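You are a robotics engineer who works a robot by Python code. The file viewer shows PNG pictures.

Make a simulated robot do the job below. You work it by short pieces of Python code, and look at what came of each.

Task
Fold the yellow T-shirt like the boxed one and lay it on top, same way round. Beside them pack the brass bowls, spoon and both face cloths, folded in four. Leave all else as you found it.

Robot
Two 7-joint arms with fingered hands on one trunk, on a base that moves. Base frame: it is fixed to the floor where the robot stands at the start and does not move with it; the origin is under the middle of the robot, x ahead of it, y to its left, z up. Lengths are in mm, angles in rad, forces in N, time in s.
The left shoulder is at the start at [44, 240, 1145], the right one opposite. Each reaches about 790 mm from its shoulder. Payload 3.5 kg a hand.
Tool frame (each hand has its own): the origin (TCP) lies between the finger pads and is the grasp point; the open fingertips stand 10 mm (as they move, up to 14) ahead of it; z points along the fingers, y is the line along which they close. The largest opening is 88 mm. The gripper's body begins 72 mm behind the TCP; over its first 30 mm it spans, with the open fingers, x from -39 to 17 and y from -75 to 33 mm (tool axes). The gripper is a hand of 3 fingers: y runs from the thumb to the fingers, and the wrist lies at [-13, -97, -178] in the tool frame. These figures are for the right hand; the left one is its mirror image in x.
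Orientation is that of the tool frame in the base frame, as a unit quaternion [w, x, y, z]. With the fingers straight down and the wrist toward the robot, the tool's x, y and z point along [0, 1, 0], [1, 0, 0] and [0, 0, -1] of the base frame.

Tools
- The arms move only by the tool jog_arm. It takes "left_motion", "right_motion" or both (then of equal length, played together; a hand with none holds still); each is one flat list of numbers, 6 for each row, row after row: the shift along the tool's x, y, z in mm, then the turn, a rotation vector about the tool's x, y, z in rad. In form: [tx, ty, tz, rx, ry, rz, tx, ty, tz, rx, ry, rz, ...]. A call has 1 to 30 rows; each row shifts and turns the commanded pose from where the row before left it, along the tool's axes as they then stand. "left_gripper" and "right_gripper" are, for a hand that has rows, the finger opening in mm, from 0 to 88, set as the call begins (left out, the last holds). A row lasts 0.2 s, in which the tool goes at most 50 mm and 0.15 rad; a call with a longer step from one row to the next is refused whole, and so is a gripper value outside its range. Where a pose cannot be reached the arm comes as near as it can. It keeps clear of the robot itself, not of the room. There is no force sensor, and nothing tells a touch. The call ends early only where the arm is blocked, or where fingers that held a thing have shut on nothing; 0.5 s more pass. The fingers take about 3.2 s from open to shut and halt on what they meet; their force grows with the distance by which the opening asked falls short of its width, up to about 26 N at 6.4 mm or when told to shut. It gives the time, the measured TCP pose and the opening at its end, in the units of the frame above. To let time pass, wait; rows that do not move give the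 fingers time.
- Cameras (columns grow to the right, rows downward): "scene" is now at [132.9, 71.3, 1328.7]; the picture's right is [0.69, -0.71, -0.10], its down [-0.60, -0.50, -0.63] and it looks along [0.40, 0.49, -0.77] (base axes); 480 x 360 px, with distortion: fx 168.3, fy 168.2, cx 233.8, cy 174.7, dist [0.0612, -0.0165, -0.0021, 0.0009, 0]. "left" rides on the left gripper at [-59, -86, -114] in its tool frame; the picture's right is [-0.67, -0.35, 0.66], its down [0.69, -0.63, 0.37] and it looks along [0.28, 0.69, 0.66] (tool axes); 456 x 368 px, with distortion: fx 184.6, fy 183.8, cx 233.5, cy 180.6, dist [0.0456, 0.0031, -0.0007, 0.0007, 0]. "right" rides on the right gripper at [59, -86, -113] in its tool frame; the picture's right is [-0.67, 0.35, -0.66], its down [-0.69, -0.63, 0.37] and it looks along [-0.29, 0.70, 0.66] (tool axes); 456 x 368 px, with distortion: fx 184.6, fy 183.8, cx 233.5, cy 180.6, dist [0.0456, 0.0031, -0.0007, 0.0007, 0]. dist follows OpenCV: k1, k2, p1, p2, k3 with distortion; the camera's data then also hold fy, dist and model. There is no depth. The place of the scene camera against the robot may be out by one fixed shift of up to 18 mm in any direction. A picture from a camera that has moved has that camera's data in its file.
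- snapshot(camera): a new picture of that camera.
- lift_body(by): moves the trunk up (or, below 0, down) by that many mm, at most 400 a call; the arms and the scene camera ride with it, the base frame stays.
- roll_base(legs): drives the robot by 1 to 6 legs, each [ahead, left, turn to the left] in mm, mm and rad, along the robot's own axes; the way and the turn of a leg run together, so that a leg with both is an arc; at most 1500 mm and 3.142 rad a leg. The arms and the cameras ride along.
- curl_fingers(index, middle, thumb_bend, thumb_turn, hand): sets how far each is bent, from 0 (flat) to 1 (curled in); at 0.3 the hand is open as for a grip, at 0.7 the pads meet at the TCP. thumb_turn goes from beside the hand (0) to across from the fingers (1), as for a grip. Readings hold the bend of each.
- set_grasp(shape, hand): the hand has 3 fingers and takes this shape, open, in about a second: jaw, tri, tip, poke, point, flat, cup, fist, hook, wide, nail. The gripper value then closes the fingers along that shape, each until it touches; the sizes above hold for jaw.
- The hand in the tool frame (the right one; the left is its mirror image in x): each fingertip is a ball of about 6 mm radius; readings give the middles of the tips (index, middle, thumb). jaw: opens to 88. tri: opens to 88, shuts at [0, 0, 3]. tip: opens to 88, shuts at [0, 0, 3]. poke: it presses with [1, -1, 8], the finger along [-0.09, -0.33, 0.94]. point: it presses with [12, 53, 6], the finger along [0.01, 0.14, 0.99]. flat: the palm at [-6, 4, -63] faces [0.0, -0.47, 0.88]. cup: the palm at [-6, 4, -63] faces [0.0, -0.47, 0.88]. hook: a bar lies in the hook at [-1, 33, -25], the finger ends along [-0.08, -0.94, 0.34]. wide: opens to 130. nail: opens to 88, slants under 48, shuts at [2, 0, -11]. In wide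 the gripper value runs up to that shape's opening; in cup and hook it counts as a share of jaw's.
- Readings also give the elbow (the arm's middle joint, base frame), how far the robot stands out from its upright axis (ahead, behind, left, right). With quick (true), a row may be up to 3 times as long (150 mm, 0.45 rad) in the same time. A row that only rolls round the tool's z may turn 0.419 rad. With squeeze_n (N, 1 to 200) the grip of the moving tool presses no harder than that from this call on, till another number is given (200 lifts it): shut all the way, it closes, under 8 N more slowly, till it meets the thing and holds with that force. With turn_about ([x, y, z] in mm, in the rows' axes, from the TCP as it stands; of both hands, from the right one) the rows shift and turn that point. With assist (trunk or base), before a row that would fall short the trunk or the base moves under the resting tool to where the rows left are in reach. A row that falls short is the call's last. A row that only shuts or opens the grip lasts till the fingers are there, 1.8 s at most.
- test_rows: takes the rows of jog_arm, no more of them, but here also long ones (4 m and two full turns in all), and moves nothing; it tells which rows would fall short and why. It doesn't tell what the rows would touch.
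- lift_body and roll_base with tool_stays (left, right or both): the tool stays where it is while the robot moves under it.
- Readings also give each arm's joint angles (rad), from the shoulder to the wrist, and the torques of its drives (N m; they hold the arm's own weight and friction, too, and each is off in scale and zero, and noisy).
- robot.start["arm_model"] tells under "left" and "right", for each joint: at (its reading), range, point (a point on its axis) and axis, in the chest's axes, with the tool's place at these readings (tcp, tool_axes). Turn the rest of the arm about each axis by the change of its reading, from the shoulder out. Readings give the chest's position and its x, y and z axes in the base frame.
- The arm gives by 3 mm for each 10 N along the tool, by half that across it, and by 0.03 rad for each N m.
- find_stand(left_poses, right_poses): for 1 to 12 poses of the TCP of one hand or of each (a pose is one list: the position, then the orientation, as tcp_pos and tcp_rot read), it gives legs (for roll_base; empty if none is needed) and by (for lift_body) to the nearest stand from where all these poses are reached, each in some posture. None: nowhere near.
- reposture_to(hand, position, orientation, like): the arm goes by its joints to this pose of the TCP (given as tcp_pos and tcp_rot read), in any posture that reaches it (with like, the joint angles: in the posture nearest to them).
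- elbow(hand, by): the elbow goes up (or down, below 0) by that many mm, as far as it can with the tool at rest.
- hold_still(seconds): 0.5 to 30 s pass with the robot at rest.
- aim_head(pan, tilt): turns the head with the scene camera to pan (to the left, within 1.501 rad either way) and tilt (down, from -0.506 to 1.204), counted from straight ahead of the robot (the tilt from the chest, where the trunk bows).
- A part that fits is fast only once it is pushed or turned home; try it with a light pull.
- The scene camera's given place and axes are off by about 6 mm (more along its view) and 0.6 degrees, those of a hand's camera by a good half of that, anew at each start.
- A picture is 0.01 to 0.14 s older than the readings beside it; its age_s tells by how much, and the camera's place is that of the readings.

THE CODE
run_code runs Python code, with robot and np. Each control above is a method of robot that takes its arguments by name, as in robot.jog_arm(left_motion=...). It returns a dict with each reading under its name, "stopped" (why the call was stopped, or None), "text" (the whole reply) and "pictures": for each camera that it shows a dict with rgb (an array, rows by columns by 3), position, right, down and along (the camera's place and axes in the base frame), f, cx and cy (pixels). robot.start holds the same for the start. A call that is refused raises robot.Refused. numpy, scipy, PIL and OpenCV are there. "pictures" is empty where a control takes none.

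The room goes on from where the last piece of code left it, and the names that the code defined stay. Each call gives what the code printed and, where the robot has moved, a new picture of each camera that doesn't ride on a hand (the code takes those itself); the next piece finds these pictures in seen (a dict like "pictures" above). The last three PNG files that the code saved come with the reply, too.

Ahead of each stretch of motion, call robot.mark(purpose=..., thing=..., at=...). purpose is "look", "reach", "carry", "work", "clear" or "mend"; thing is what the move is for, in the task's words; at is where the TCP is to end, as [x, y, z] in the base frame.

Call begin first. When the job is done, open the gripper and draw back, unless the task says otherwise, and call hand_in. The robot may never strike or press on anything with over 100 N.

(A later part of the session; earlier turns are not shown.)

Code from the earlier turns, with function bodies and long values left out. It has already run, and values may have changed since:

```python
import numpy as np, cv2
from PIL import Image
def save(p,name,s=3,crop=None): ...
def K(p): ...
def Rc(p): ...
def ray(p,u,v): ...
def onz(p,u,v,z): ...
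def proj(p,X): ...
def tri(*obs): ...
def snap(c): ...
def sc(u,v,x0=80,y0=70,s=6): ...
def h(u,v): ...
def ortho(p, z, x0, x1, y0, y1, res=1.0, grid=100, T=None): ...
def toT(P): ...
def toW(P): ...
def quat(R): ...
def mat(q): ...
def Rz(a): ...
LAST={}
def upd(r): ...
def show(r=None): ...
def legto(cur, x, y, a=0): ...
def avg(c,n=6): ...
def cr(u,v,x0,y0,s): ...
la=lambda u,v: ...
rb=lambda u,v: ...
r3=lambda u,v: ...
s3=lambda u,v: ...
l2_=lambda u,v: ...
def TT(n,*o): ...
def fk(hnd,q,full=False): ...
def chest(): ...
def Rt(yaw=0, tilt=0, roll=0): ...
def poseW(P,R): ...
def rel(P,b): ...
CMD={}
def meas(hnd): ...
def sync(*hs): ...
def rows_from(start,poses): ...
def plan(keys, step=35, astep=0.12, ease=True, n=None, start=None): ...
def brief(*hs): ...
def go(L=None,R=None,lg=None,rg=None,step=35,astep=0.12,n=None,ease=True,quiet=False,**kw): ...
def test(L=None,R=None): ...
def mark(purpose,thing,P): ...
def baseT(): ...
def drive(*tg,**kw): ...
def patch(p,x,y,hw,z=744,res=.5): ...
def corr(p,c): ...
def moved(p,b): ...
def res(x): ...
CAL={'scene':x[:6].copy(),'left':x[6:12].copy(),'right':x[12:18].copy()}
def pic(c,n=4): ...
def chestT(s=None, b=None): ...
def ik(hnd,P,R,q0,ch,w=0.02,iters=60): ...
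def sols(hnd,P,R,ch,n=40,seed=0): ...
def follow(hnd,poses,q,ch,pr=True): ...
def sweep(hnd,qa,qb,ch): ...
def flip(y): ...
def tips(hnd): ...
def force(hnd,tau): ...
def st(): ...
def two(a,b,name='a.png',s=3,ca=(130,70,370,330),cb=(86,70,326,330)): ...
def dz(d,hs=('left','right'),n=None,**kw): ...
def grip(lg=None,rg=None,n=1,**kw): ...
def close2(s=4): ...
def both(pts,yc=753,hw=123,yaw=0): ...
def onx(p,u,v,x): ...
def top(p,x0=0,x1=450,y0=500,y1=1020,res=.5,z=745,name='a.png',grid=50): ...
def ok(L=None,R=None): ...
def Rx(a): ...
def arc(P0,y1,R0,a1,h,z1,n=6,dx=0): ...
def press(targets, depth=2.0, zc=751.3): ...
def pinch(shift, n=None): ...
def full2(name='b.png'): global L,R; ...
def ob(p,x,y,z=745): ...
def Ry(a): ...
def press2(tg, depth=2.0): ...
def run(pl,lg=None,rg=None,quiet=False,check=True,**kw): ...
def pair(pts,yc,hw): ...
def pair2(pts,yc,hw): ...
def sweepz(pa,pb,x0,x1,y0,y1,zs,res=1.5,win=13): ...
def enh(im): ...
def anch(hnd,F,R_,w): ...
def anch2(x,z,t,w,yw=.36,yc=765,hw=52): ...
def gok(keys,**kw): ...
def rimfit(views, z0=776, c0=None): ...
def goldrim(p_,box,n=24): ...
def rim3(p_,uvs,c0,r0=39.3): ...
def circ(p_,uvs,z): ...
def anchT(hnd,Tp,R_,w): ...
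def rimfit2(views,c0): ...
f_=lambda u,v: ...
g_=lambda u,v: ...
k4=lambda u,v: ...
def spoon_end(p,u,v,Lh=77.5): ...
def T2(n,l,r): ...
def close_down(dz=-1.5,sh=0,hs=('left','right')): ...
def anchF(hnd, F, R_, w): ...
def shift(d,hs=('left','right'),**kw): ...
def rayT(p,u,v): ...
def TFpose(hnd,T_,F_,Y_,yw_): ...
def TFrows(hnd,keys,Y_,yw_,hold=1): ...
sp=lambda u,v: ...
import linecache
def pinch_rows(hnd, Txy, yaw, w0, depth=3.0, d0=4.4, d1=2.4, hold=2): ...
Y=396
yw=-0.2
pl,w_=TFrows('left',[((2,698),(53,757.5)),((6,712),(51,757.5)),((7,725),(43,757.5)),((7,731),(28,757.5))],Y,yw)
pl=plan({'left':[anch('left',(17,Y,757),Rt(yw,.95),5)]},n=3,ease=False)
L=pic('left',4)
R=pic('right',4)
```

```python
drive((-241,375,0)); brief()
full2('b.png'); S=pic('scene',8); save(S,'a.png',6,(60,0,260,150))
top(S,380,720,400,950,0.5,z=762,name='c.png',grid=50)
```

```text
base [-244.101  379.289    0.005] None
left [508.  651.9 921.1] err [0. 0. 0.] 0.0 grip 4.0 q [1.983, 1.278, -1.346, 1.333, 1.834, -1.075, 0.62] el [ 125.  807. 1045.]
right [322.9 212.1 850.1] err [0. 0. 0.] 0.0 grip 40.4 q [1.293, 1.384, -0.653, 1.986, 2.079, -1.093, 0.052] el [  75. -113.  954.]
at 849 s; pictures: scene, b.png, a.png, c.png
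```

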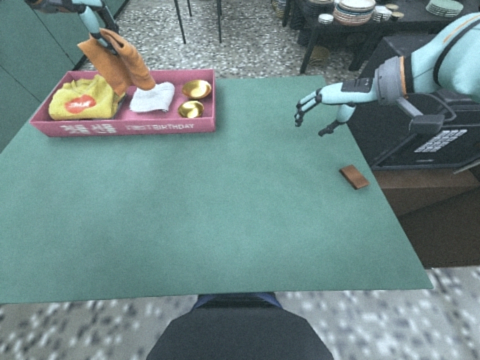

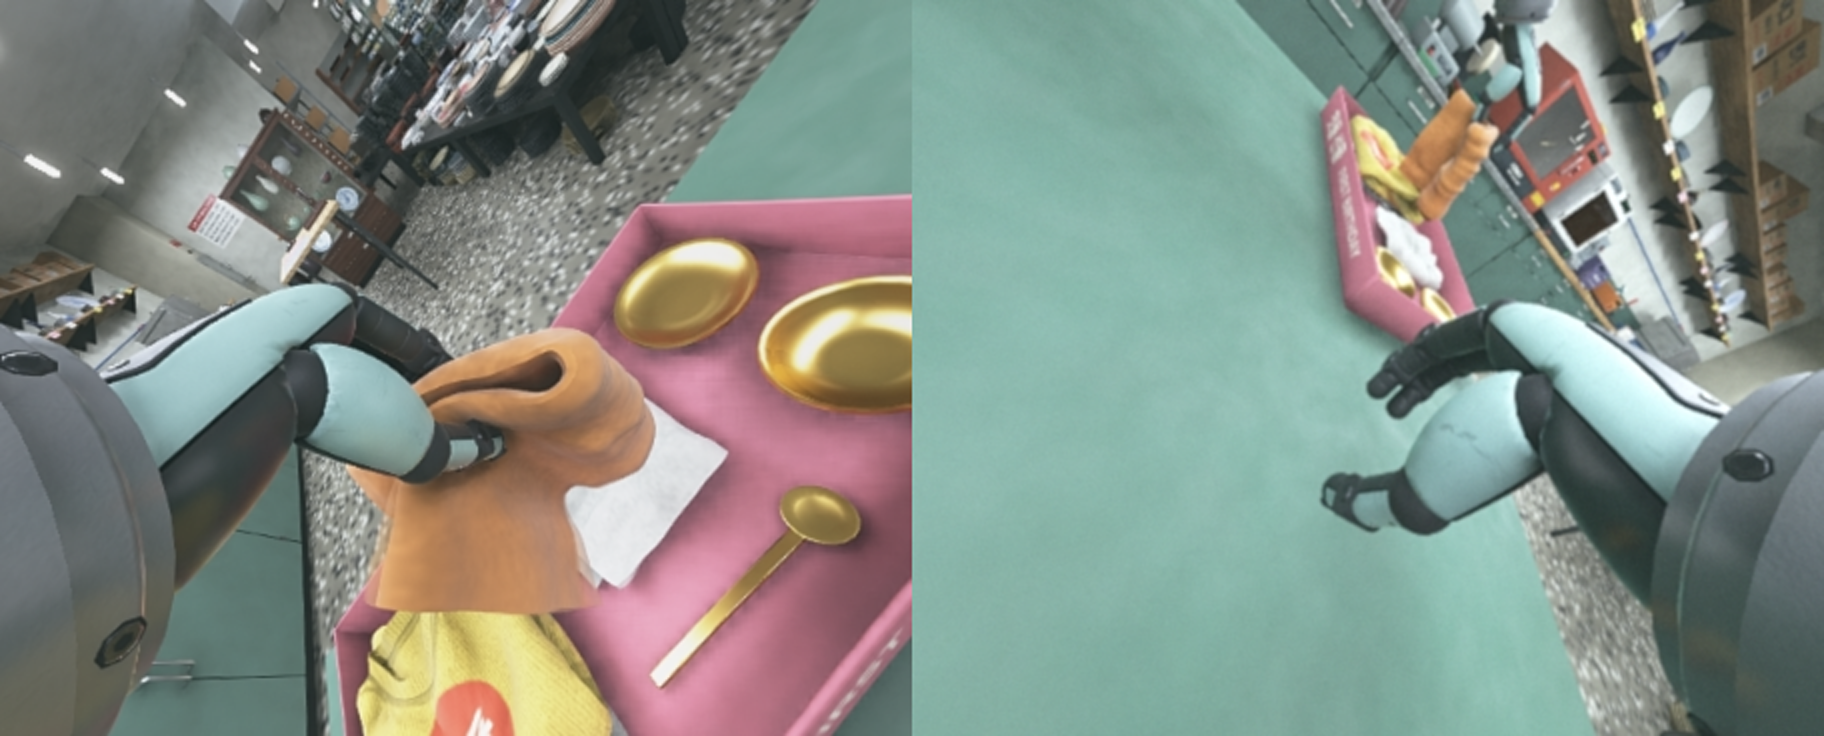

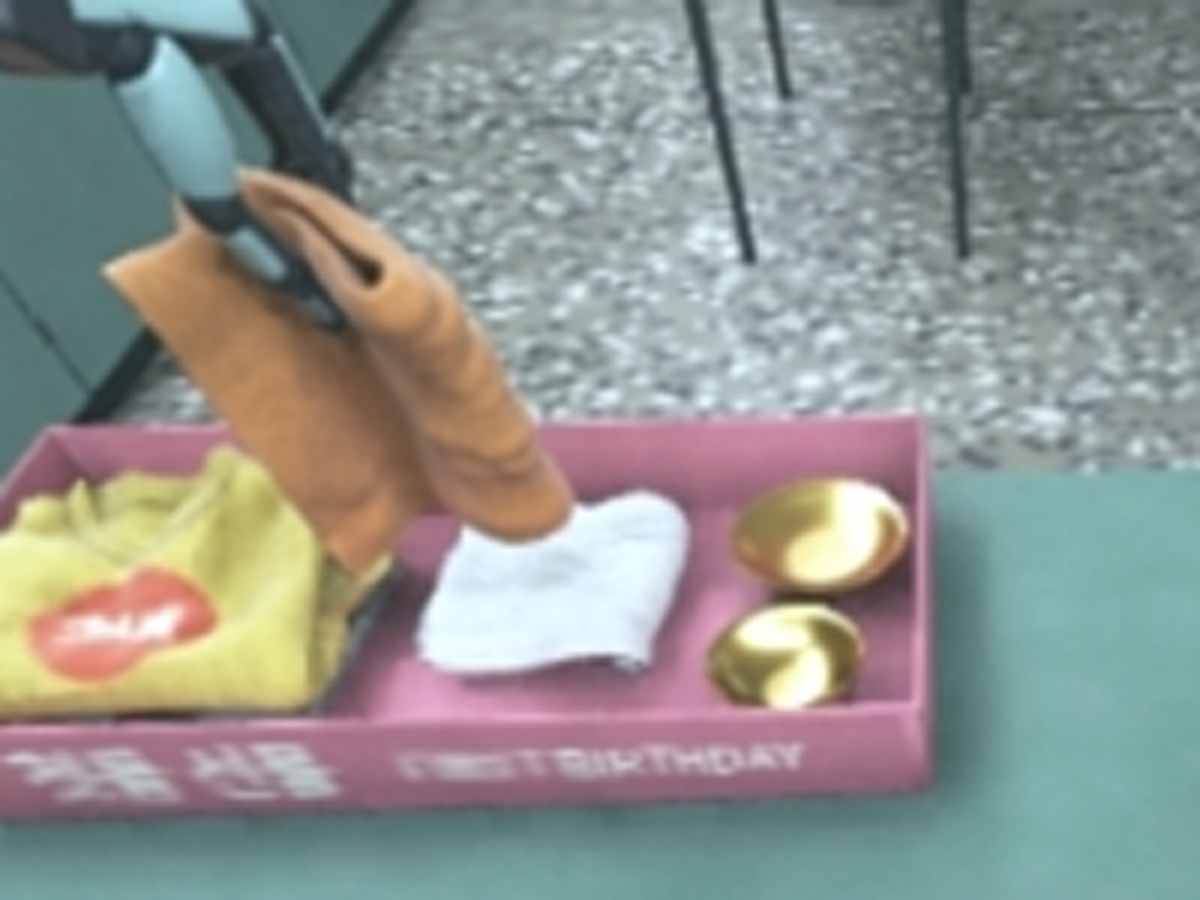

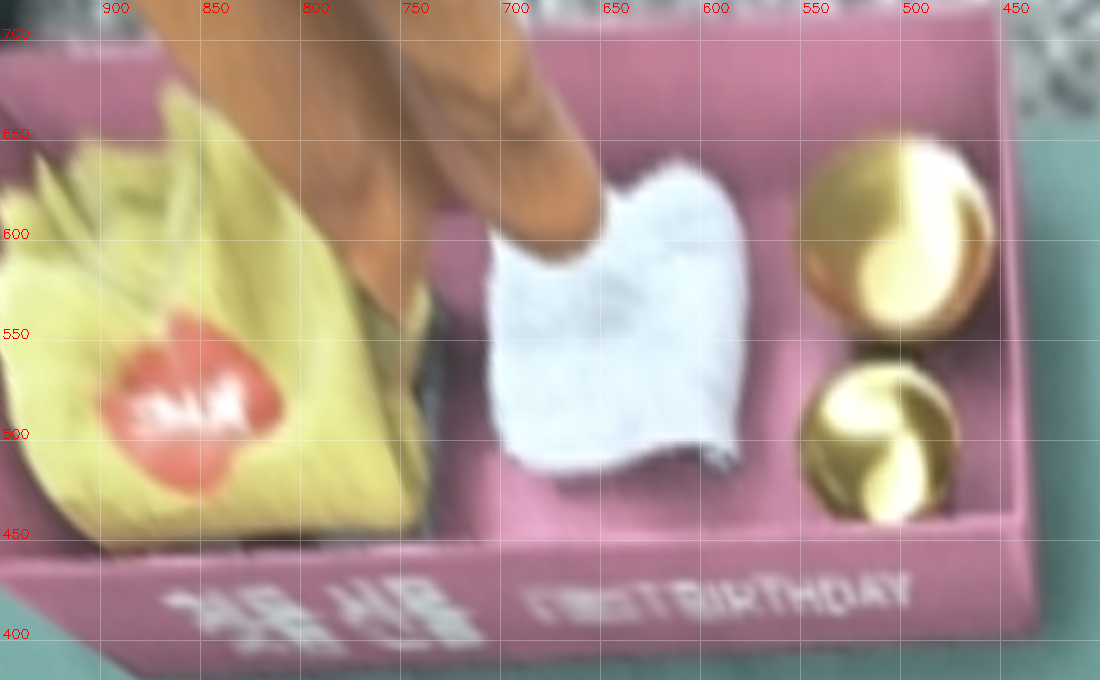

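```python
def cS(u,v): return (S,60+u/6-0.42,v/6-0.42)
def cL(u,v): return (L,u/2-.25,v/2-.25)
def cR(u,v): return (R,(u-912)/2-.25,v/2-.25)
TT('LB',cS(357,577),cL(595,607),cR(1400,168))
TT('RB',cS(525,540),cL(625,478),cR(1430,218))
TT('LT',cS(105,268),cL(370,605),cR(1462,90))
TT('RT',cS(400,280),cL(585,350),cR(1485,128))
TT('w near right',cS(648,665),cL(728,452))
TT('w near left',cS(430,660),cL(620,587))
for n,(u,v),z in (('spoon end',(657,682),747),('spoon bowl',(820,515),750)):
    print(n,toT(onz(L,u/2-.25,v/2-.25,z)).round())
ch=chestT()
ks=[CMD['left'],((500,648,886),Rt(-.25,.02)),((540,646,848),Rt(-.2,.02)),((564,644,820),Rt(-.1,.08)),((582,643,792),Rt(.05,.2))]
follow('left',ks,np.array(LAST['left_joint angles']),ch)
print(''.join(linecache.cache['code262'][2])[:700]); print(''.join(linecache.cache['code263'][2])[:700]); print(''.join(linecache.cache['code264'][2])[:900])
```

```text
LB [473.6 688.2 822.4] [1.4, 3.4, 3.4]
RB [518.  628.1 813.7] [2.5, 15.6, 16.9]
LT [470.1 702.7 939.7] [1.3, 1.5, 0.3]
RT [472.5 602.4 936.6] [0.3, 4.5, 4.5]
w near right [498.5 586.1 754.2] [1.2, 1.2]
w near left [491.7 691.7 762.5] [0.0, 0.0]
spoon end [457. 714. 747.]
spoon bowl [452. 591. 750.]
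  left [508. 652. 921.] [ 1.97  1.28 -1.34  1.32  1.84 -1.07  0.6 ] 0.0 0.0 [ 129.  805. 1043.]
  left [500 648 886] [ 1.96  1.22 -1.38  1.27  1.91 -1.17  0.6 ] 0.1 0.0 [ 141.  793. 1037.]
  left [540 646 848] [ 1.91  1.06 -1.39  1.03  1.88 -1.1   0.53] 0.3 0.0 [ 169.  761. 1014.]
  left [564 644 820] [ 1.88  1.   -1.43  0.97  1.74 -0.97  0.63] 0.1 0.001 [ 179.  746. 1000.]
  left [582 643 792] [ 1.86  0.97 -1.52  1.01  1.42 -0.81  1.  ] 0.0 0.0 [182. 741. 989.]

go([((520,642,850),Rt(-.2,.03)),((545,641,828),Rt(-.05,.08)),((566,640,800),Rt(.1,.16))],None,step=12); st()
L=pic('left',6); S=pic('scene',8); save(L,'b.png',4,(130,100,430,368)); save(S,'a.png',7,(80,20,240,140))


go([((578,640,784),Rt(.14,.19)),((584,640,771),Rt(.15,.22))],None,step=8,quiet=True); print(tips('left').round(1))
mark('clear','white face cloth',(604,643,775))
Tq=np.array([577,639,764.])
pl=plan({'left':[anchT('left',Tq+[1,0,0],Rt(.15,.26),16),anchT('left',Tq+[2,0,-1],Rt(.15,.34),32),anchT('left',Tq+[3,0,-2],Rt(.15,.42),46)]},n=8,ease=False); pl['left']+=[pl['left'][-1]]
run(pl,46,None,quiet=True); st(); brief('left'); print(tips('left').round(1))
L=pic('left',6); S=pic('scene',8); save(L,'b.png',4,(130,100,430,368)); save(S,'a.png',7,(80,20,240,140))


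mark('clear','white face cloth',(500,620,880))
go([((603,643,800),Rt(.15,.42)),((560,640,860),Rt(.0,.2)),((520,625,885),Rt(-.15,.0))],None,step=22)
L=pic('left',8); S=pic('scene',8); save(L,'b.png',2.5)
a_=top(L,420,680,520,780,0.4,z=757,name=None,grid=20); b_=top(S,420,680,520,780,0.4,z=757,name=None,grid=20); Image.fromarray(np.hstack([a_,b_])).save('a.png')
at 849 s; pictures: none, as the robot has not moved
```

```python
mark('carry','orange face cloth',(583,645,791))
go([((505,648,888),Rt(-.22,.03)),((520,647,868),Rt(-.18,.03)),((545,646,846),Rt(-.05,.08)),((566,645,819),Rt(.1,.16))],None,step=12,quiet=True); st()
L=pic('left',6); S=pic('scene',8); save(L,'b.png',4,(130,100,430,368)); save(S,'a.png',7,(80,20,240,140))
```

```text
left [566.6 644.6 819.1] err [ 0.6 -0.4  0.1] g 4.4 tipz [816.8 817.4 814.6] tau [16.2, 5.51, 5.23, -0.29, -0.26, 0.27] bend [0.68, 0.69, 0.68, 1.0]
right [323.2 211.9 849.6] err [ 0.3 -0.2 -0.5] g 40.4 tipz [851.6 852.1 842. ] tau [8.69, 8.07, 4.78, 0.46, 0.06, 0.32] bend [0.52, 0.52, 0.5, 1.0]
at 853 s; pictures: scene, b.png, a.png
```

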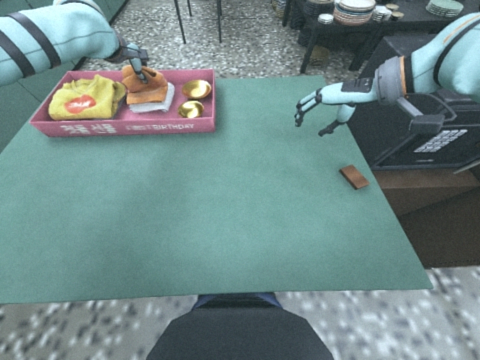

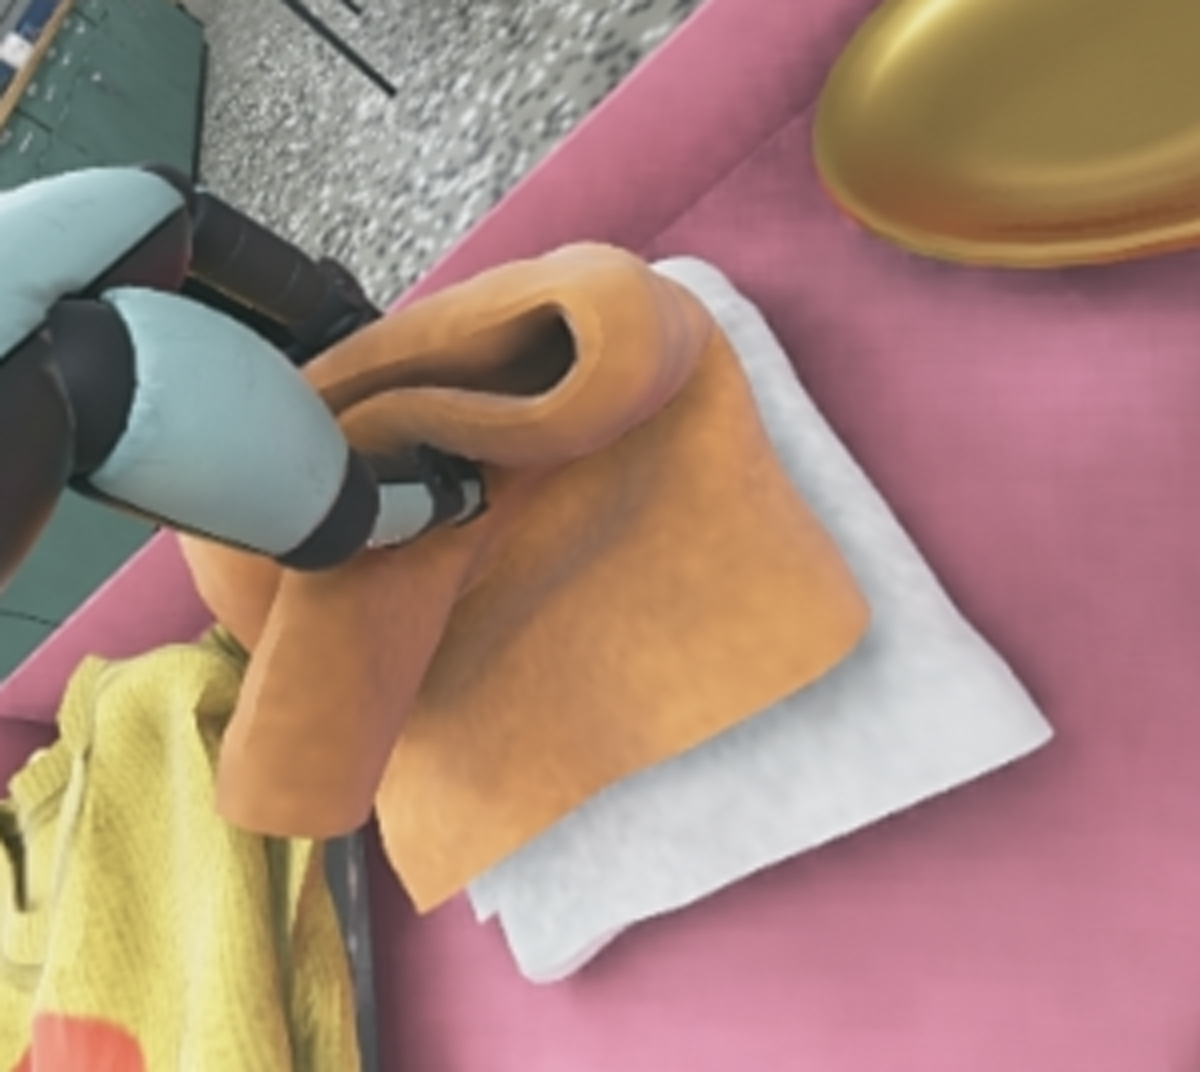

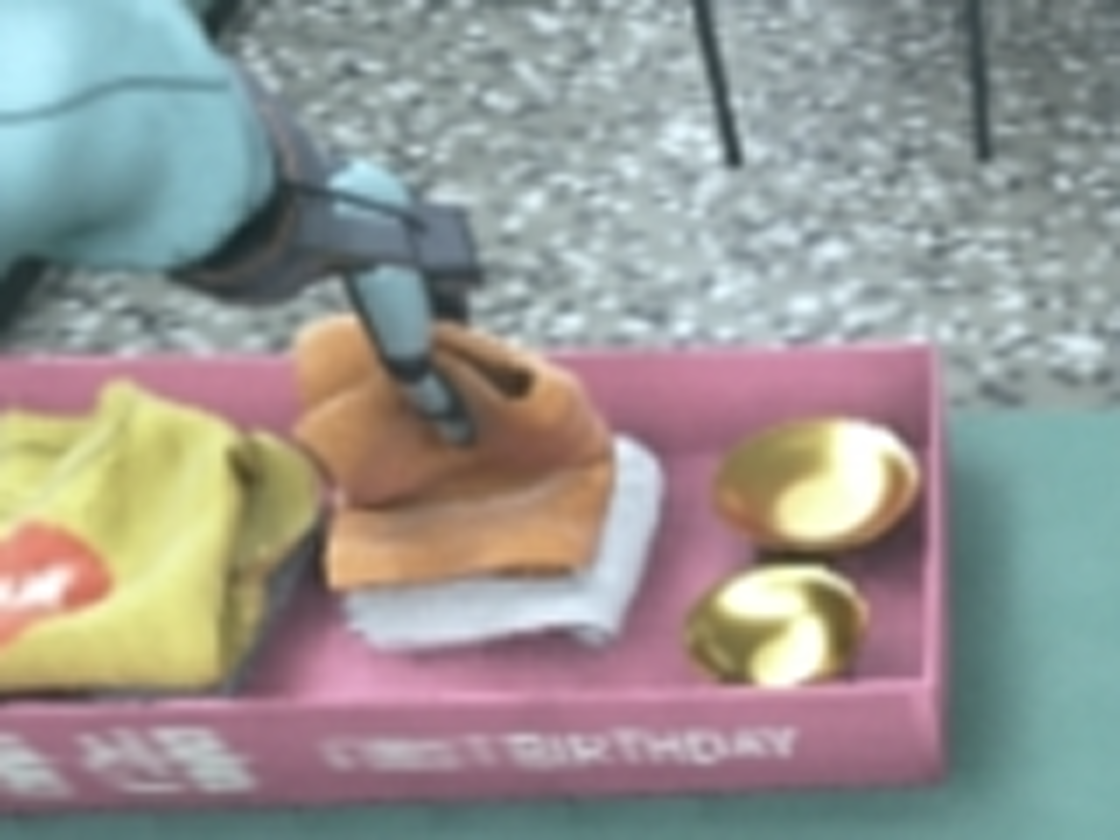

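```python
go([((586,643,807),Rt(.13,.12)),((599,642,791),Rt(.14,.1))],None,step=9,quiet=True); st(); print(tips('left').round(1))
L=pic('left',6); S=pic('scene',8); save(L,'b.png',4,(130,100,430,368)); save(S,'a.png',7,(80,20,240,140))
R=pic('right',6); save(R,'c.png',7,(190,30,310,170))
```

```text
left [599.2 641.6 791.2] err [ 0.2 -0.4  0.2] g 3.4 tipz [788.6 789.  787.2] tau [17.48, 5.67, 3.72, -0.15, -0.1, 0.19] bend [0.68, 0.69, 0.68, 1.0]
right [323.2 211.8 849.5] err [ 0.3 -0.3 -0.6] g 40.4 tipz [851.5 852.  841.9] tau [8.87, 7.78, 4.84, 0.64, 0.02, 0.31] bend [0.52, 0.52, 0.5, 1.0]
[[607.4 637.5 788.6]
 [606.2 651.5 789. ]
 [589.7 640.4 787.2]]
at 855 s; pictures: scene, b.png, a.png, c.png
```

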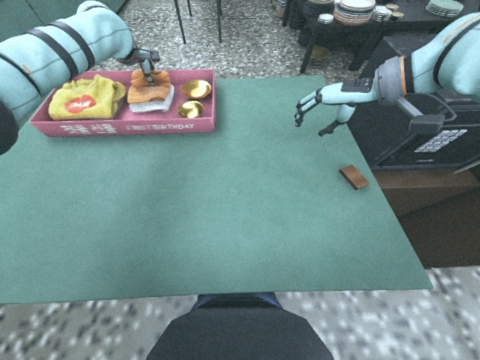

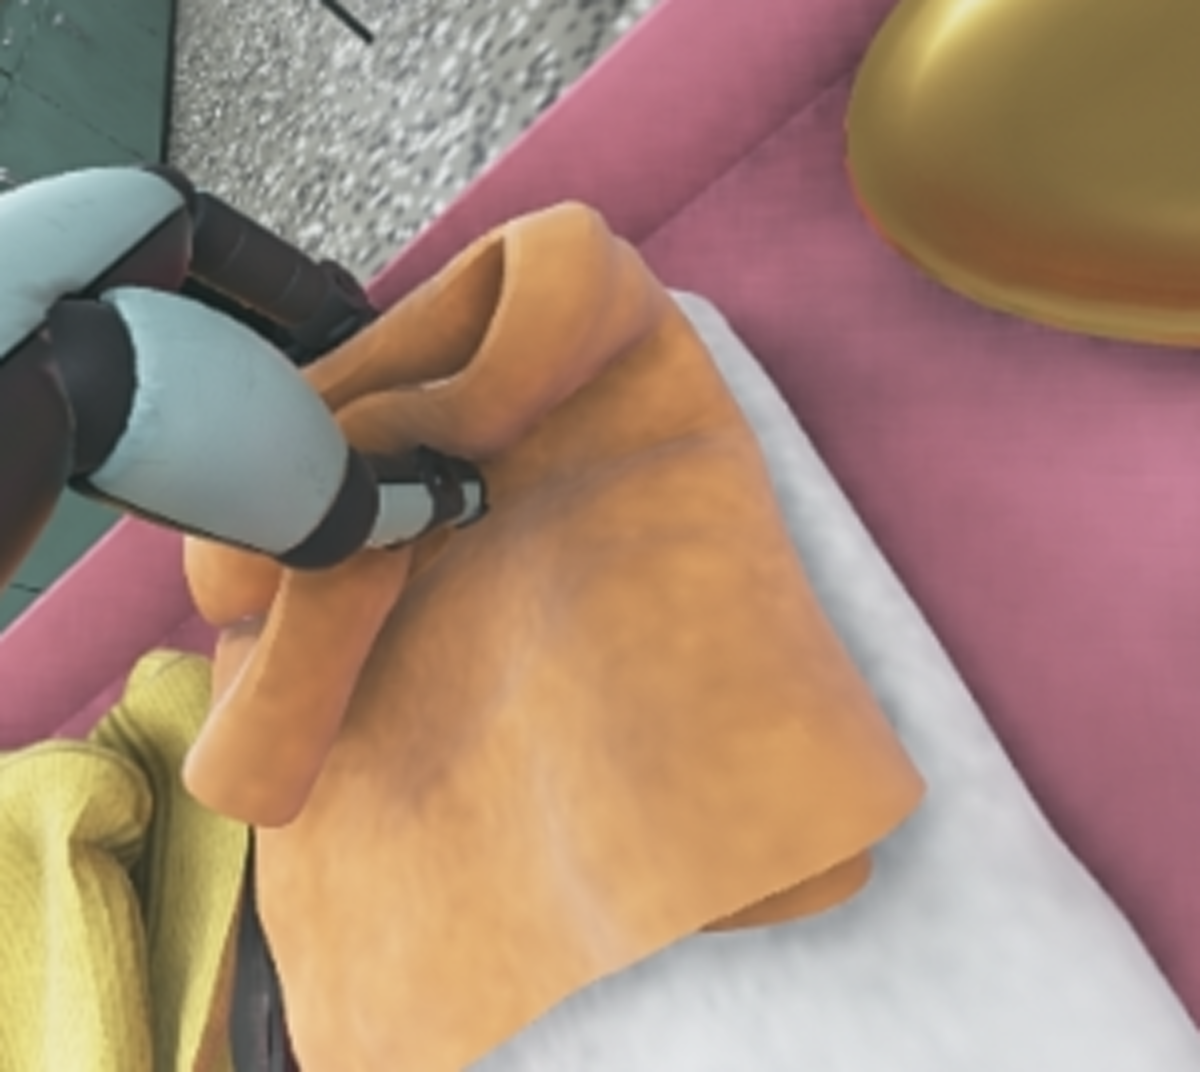

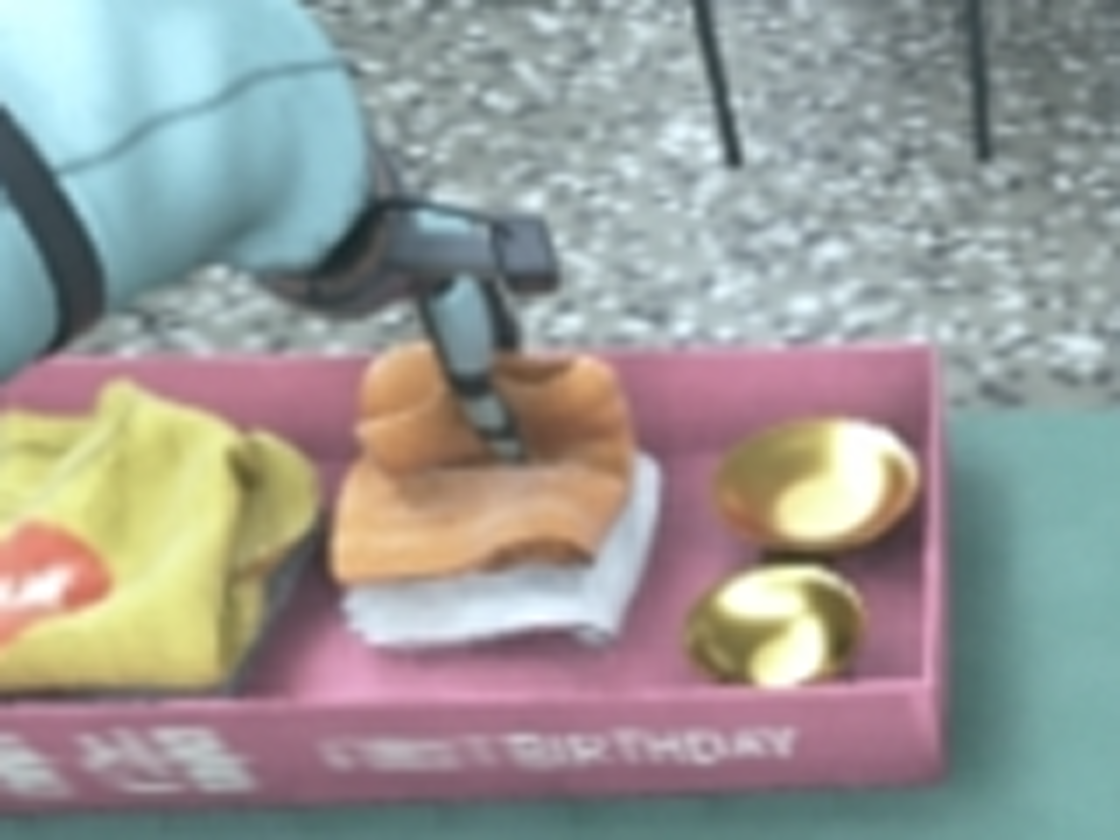

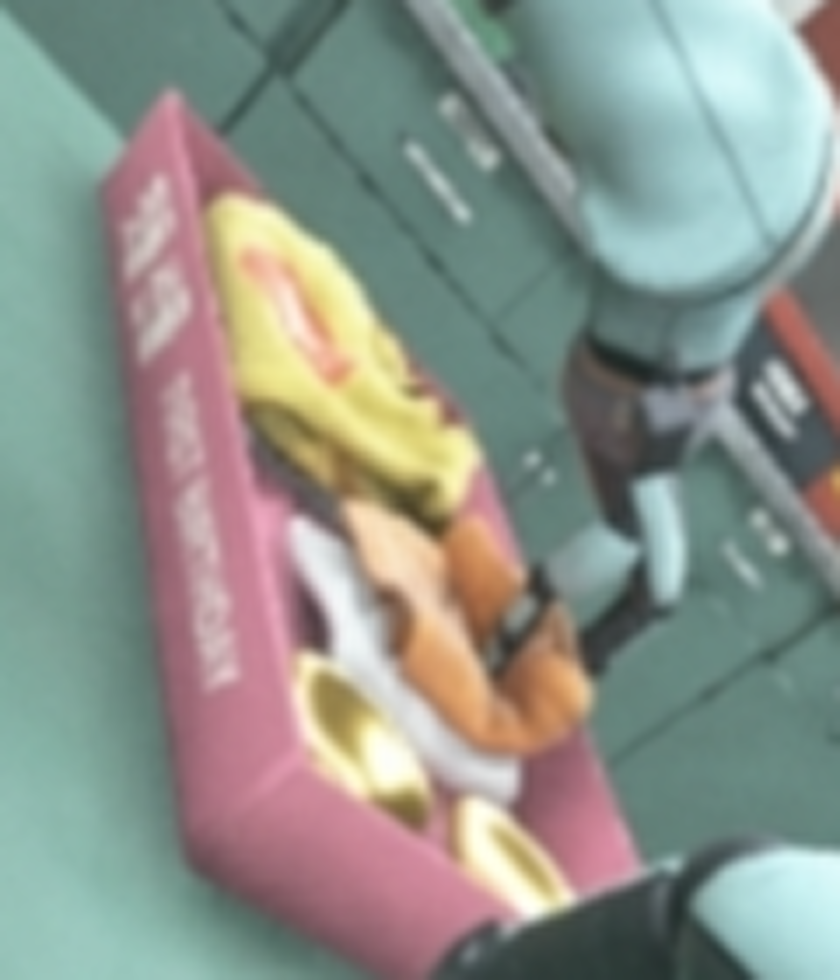

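```python
mark('clear','orange face cloth',(622,645,803))
Tq=np.array([591,640.5,785.])
pl=plan({'left':[anchT('left',Tq+[1,0,0],Rt(.14,.25),20),anchT('left',Tq+[2,0,-1],Rt(.14,.45),38),anchT('left',Tq+[3,0,-1],Rt(.14,.6),56)]},n=10,ease=False); pl['left']+=[pl['left'][-1]]
run(pl,56,None,quiet=True); st(); brief('left'); print(tips('left').round(1))
L=pic('left',6); S=pic('scene',8); save(L,'b.png',4,(130,100,430,368)); save(S,'a.png',7,(80,20,240,140))
R=pic('right',6); save(R,'c.png',7,(190,30,310,170))
```

```text
left [620.7 644.1 806. ] err [ 0.1 -0.2  0.6] g 54.2 tipz [822.3 823.1 785.6] tau [16.09, 5.42, 5.09, -0.66, -0.28, -0.11] bend [0.45, 0.45, 0.45, 0.99]
right [323.2 211.8 849.6] err [ 0.3 -0.3 -0.5] g 40.4 tipz [851.6 852.1 842. ] tau [8.84, 8.07, 4.81, 0.54, 0.06, 0.29] bend [0.52, 0.52, 0.5, 1.0]
left [620.7 644.1 806. ] err [ 0.1 -0.2  0.6] 0.006 grip 54.2 q [1.789, 0.948, -1.525, 1.1, 0.559, -0.744, 1.744] el [179. 744. 969.]
[[650.9 643.2 822.3]
 [649.2 657.1 823.1]
 [594.2 640.  785.6]]
at 859 s; pictures: scene, b.png, a.png, c.png
```

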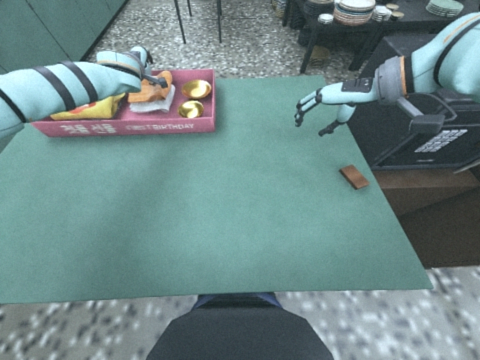

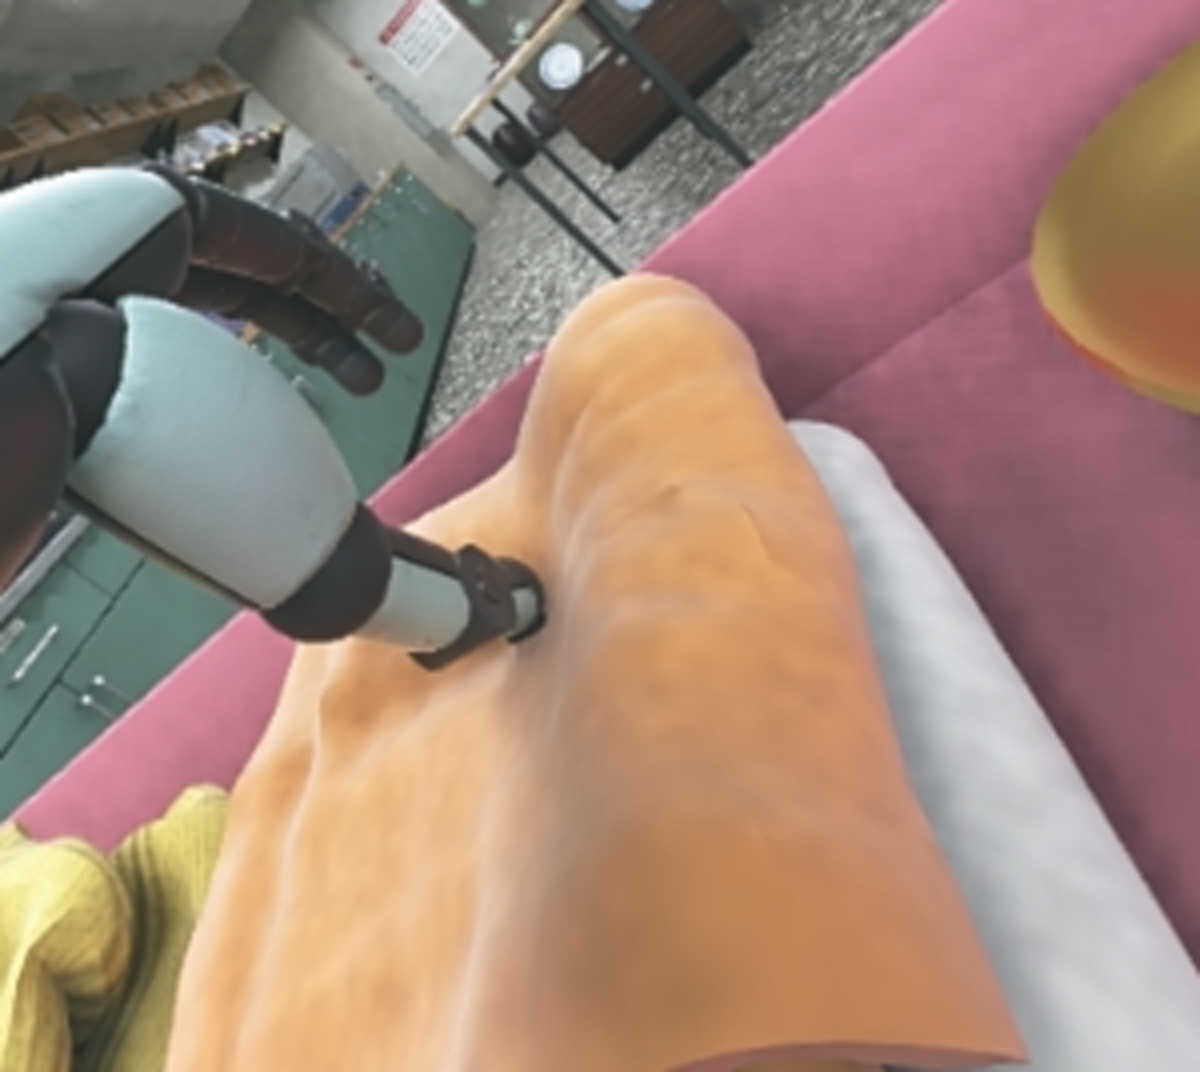

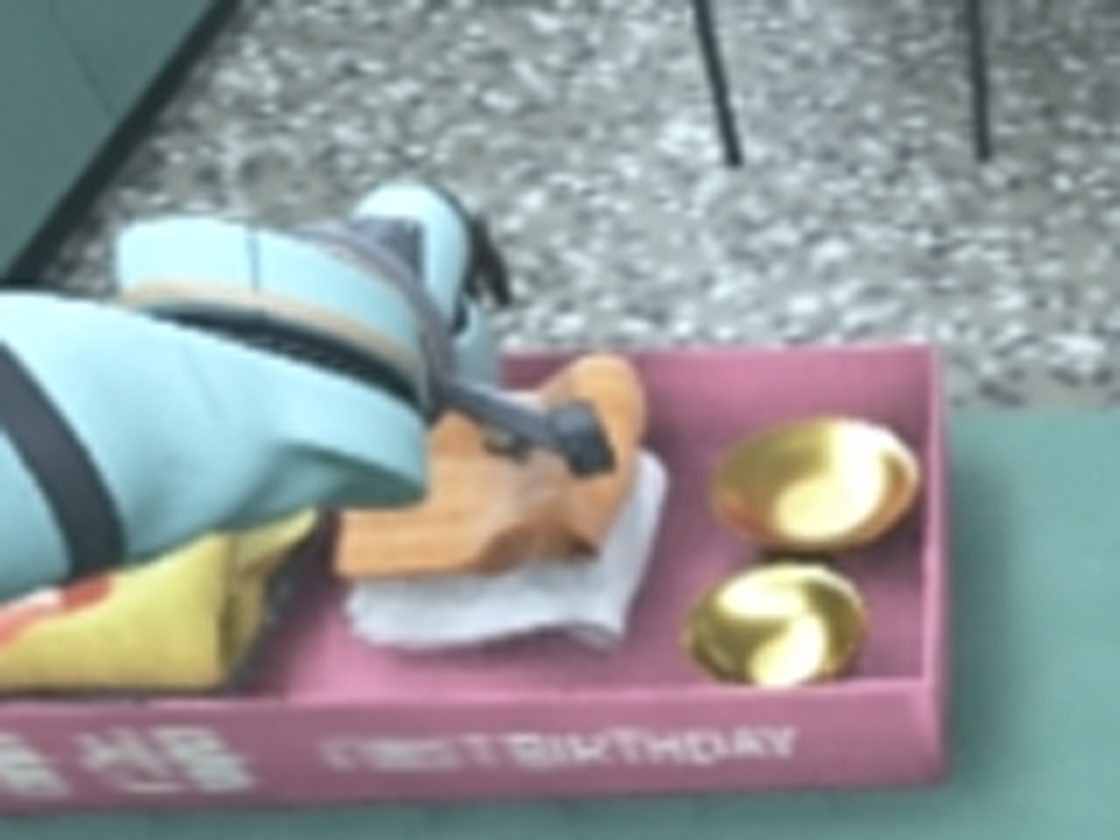

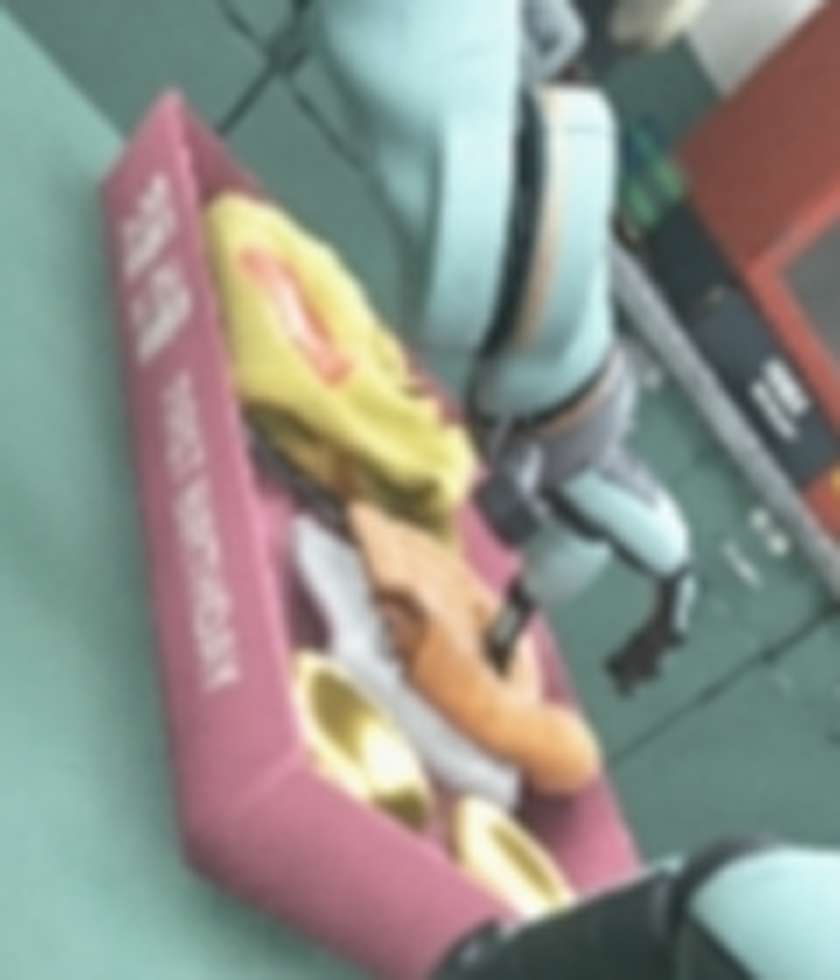

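```python
mark('clear','orange face cloth',(525,630,895))
go([((619,644,828),Rt(.14,.56)),((570,638,875),Rt(.0,.25)),((525,630,895),Rt(-.15,.0))],None,step=22,quiet=True); brief('left')
L=pic('left',8); S=pic('scene',8); save(L,'b.png',3); R=pic('right',6)
a_=top(L,420,700,520,780,0.4,z=780,name=None,grid=20); b_=top(S,420,700,520,780,0.4,z=780,name=None,grid=20); Image.fromarray(np.hstack([a_,b_])).save('a.png')
Image.fromarray(np.hstack([cv2.resize(S['rgb'][20:160,20:230],None,fx=6,fy=6,interpolation=cv2.INTER_CUBIC),cv2.resize(R['rgb'][30:170,190:310],None,fx=6,fy=6,interpolation=cv2.INTER_CUBIC)])).save('c.png')
```

```text
left [525.  629.  895.4] err [ 0.  -1.   0.4] 0.009 grip 55.6 q [2.098, 1.093, -1.545, 1.11, 1.97, -1.178, 0.684] el [ 158.  758. 1057.]
at 861 s; pictures: scene, b.png, a.png, c.png
```

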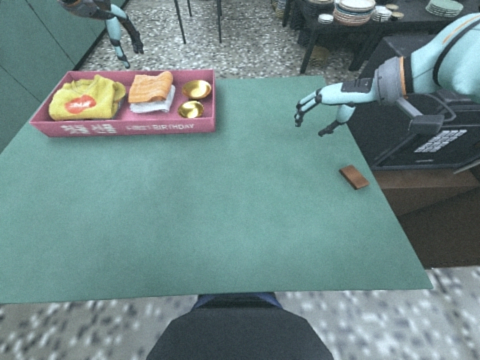

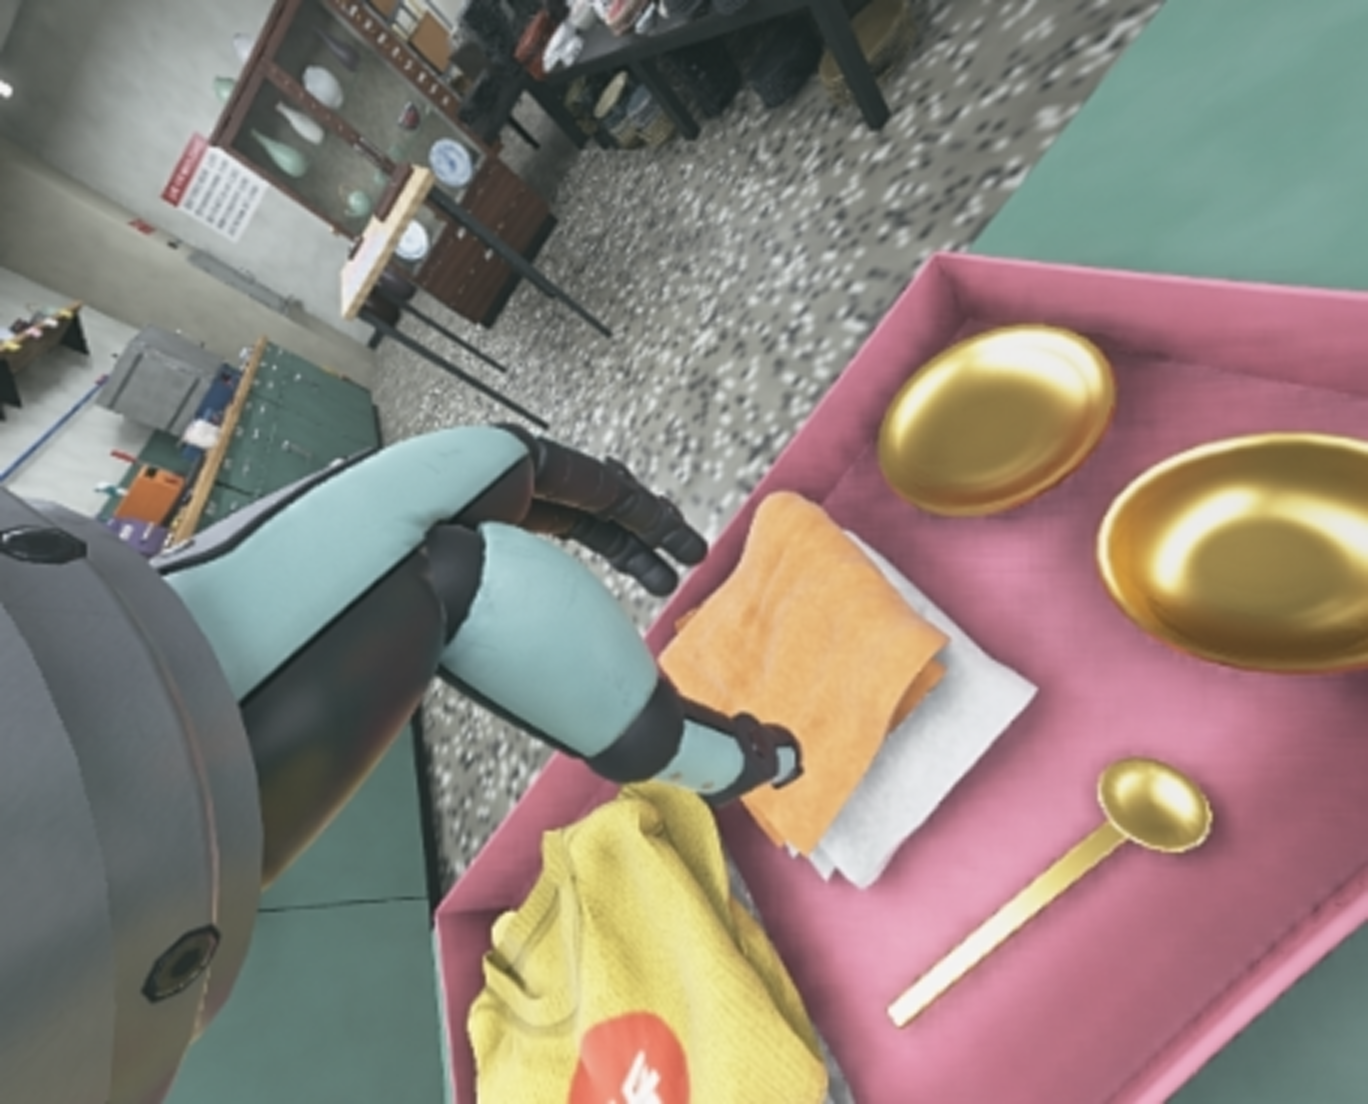

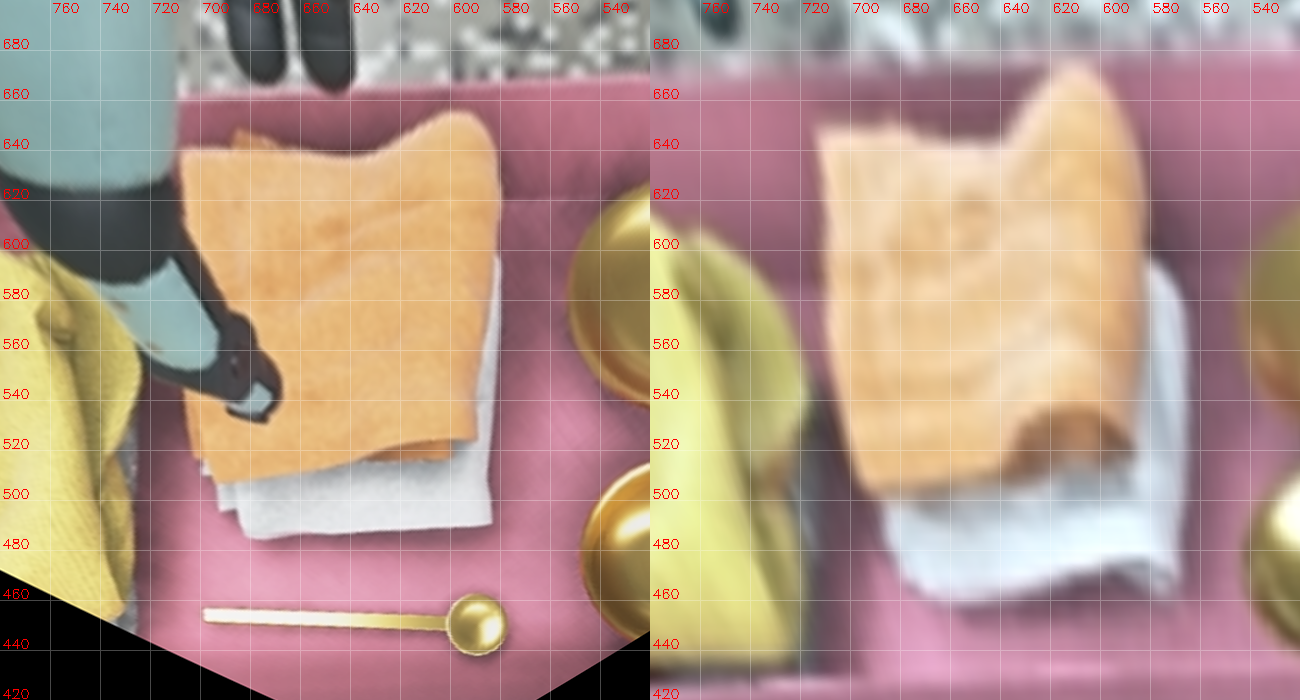

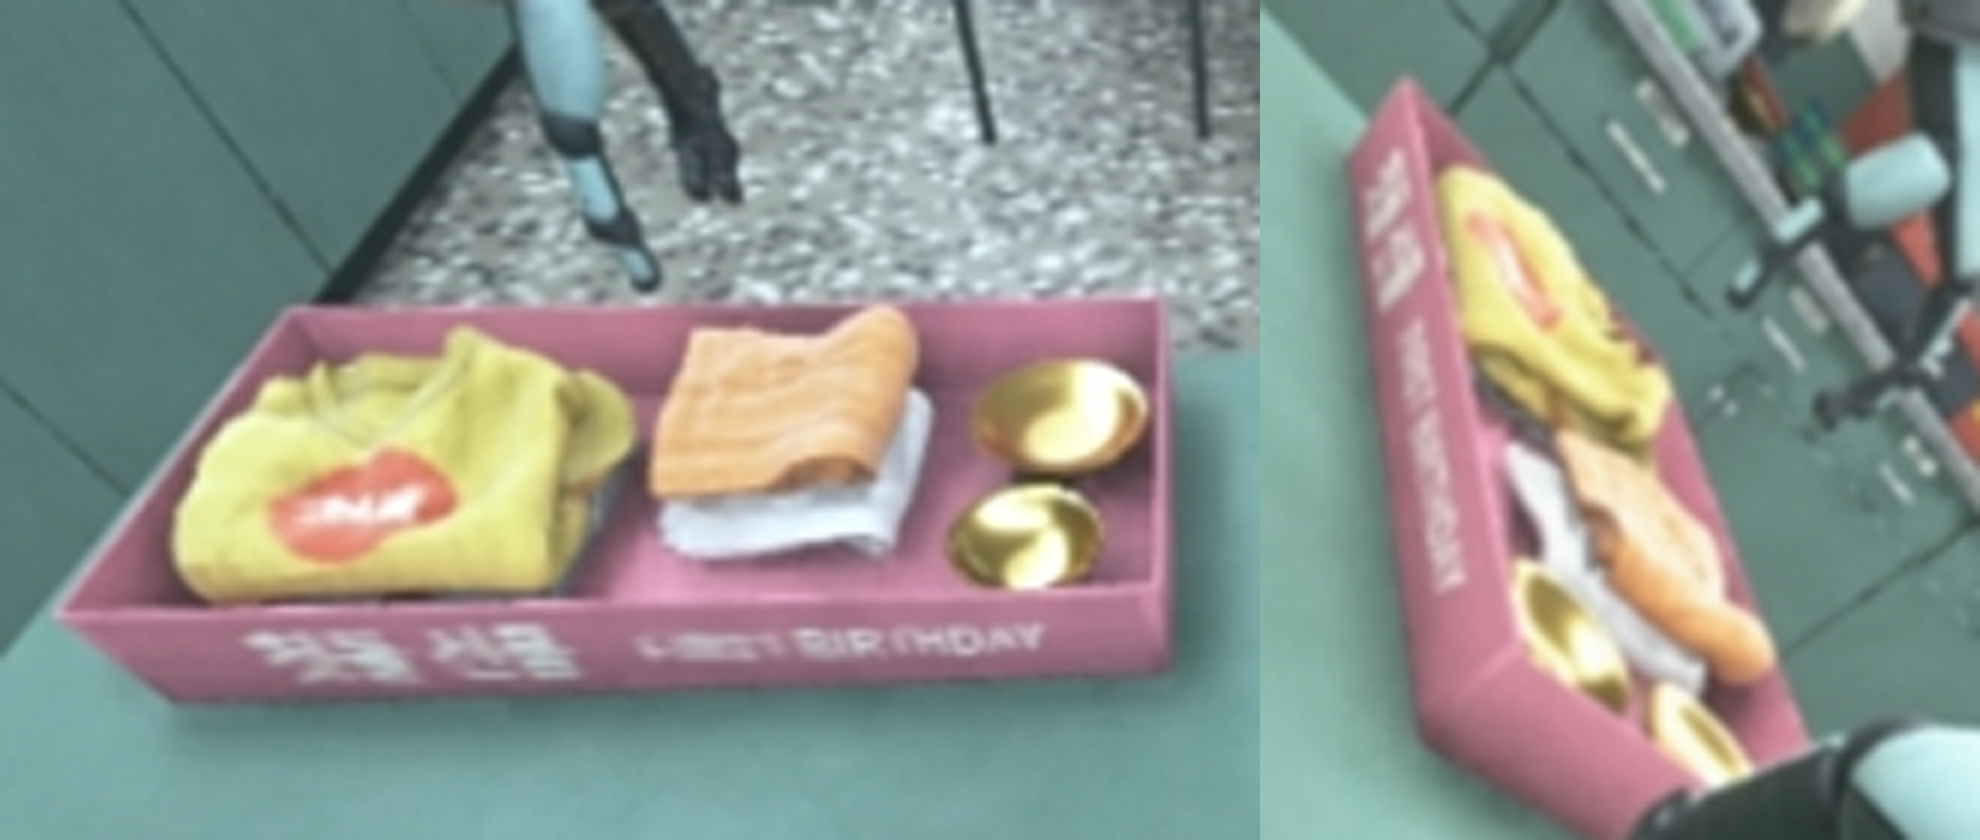

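```python
def cL3(u,v): return (L,u/3-.33,v/3-.33)
def cS6(u,v): return (S,20+u/6-.42,20+v/6-.42)
TT('far right top',cL3(785,497),cS6(885,310)); TT('far left',cL3(660,660),cS6(692,332)); TT('near left',cL3(808,853),cS6(660,497)); TT('near right top',cL3(948,638),cS6(868,468))
print(list(robot.start['pictures'].keys()))
S0=robot.start['pictures']['scene']; save(S0,'b.png',3)
try: S0c=corr(S0,CAL['scene'])
except Exception as e: print(e); S0c=S0
a_=top(S0c,-20,720,0,1100,0.9,z=750,name=None,grid=100); b_=top(S,-20,720,0,1100,0.9,z=750,name=None,grid=100); Image.fromarray(np.vstack([a_,b_])).save('a.png')
a_=top(S0c,400,700,680,980,0.5,z=765,name=None,grid=50); b_=top(S,400,700,680,980,0.5,z=792,name=None,grid=50); c_=top(L,400,700,680,980,0.5,z=792,name=None,grid=50); Image.fromarray(np.hstack([a_,b_,c_])).save('c.png')
```

```text
far right top [613.3 586.8 811.2] [0.4, 0.4]
far left [628.  701.9 790. ] [1.1, 1.1]
near left [508.7 694.7 775.5] [0.0, 0.0]
near right top [523.6 589.7 782.7] [0.2, 0.2]
['scene', 'right', 'left']
at 861 s; pictures: b.png, a.png, c.png
```

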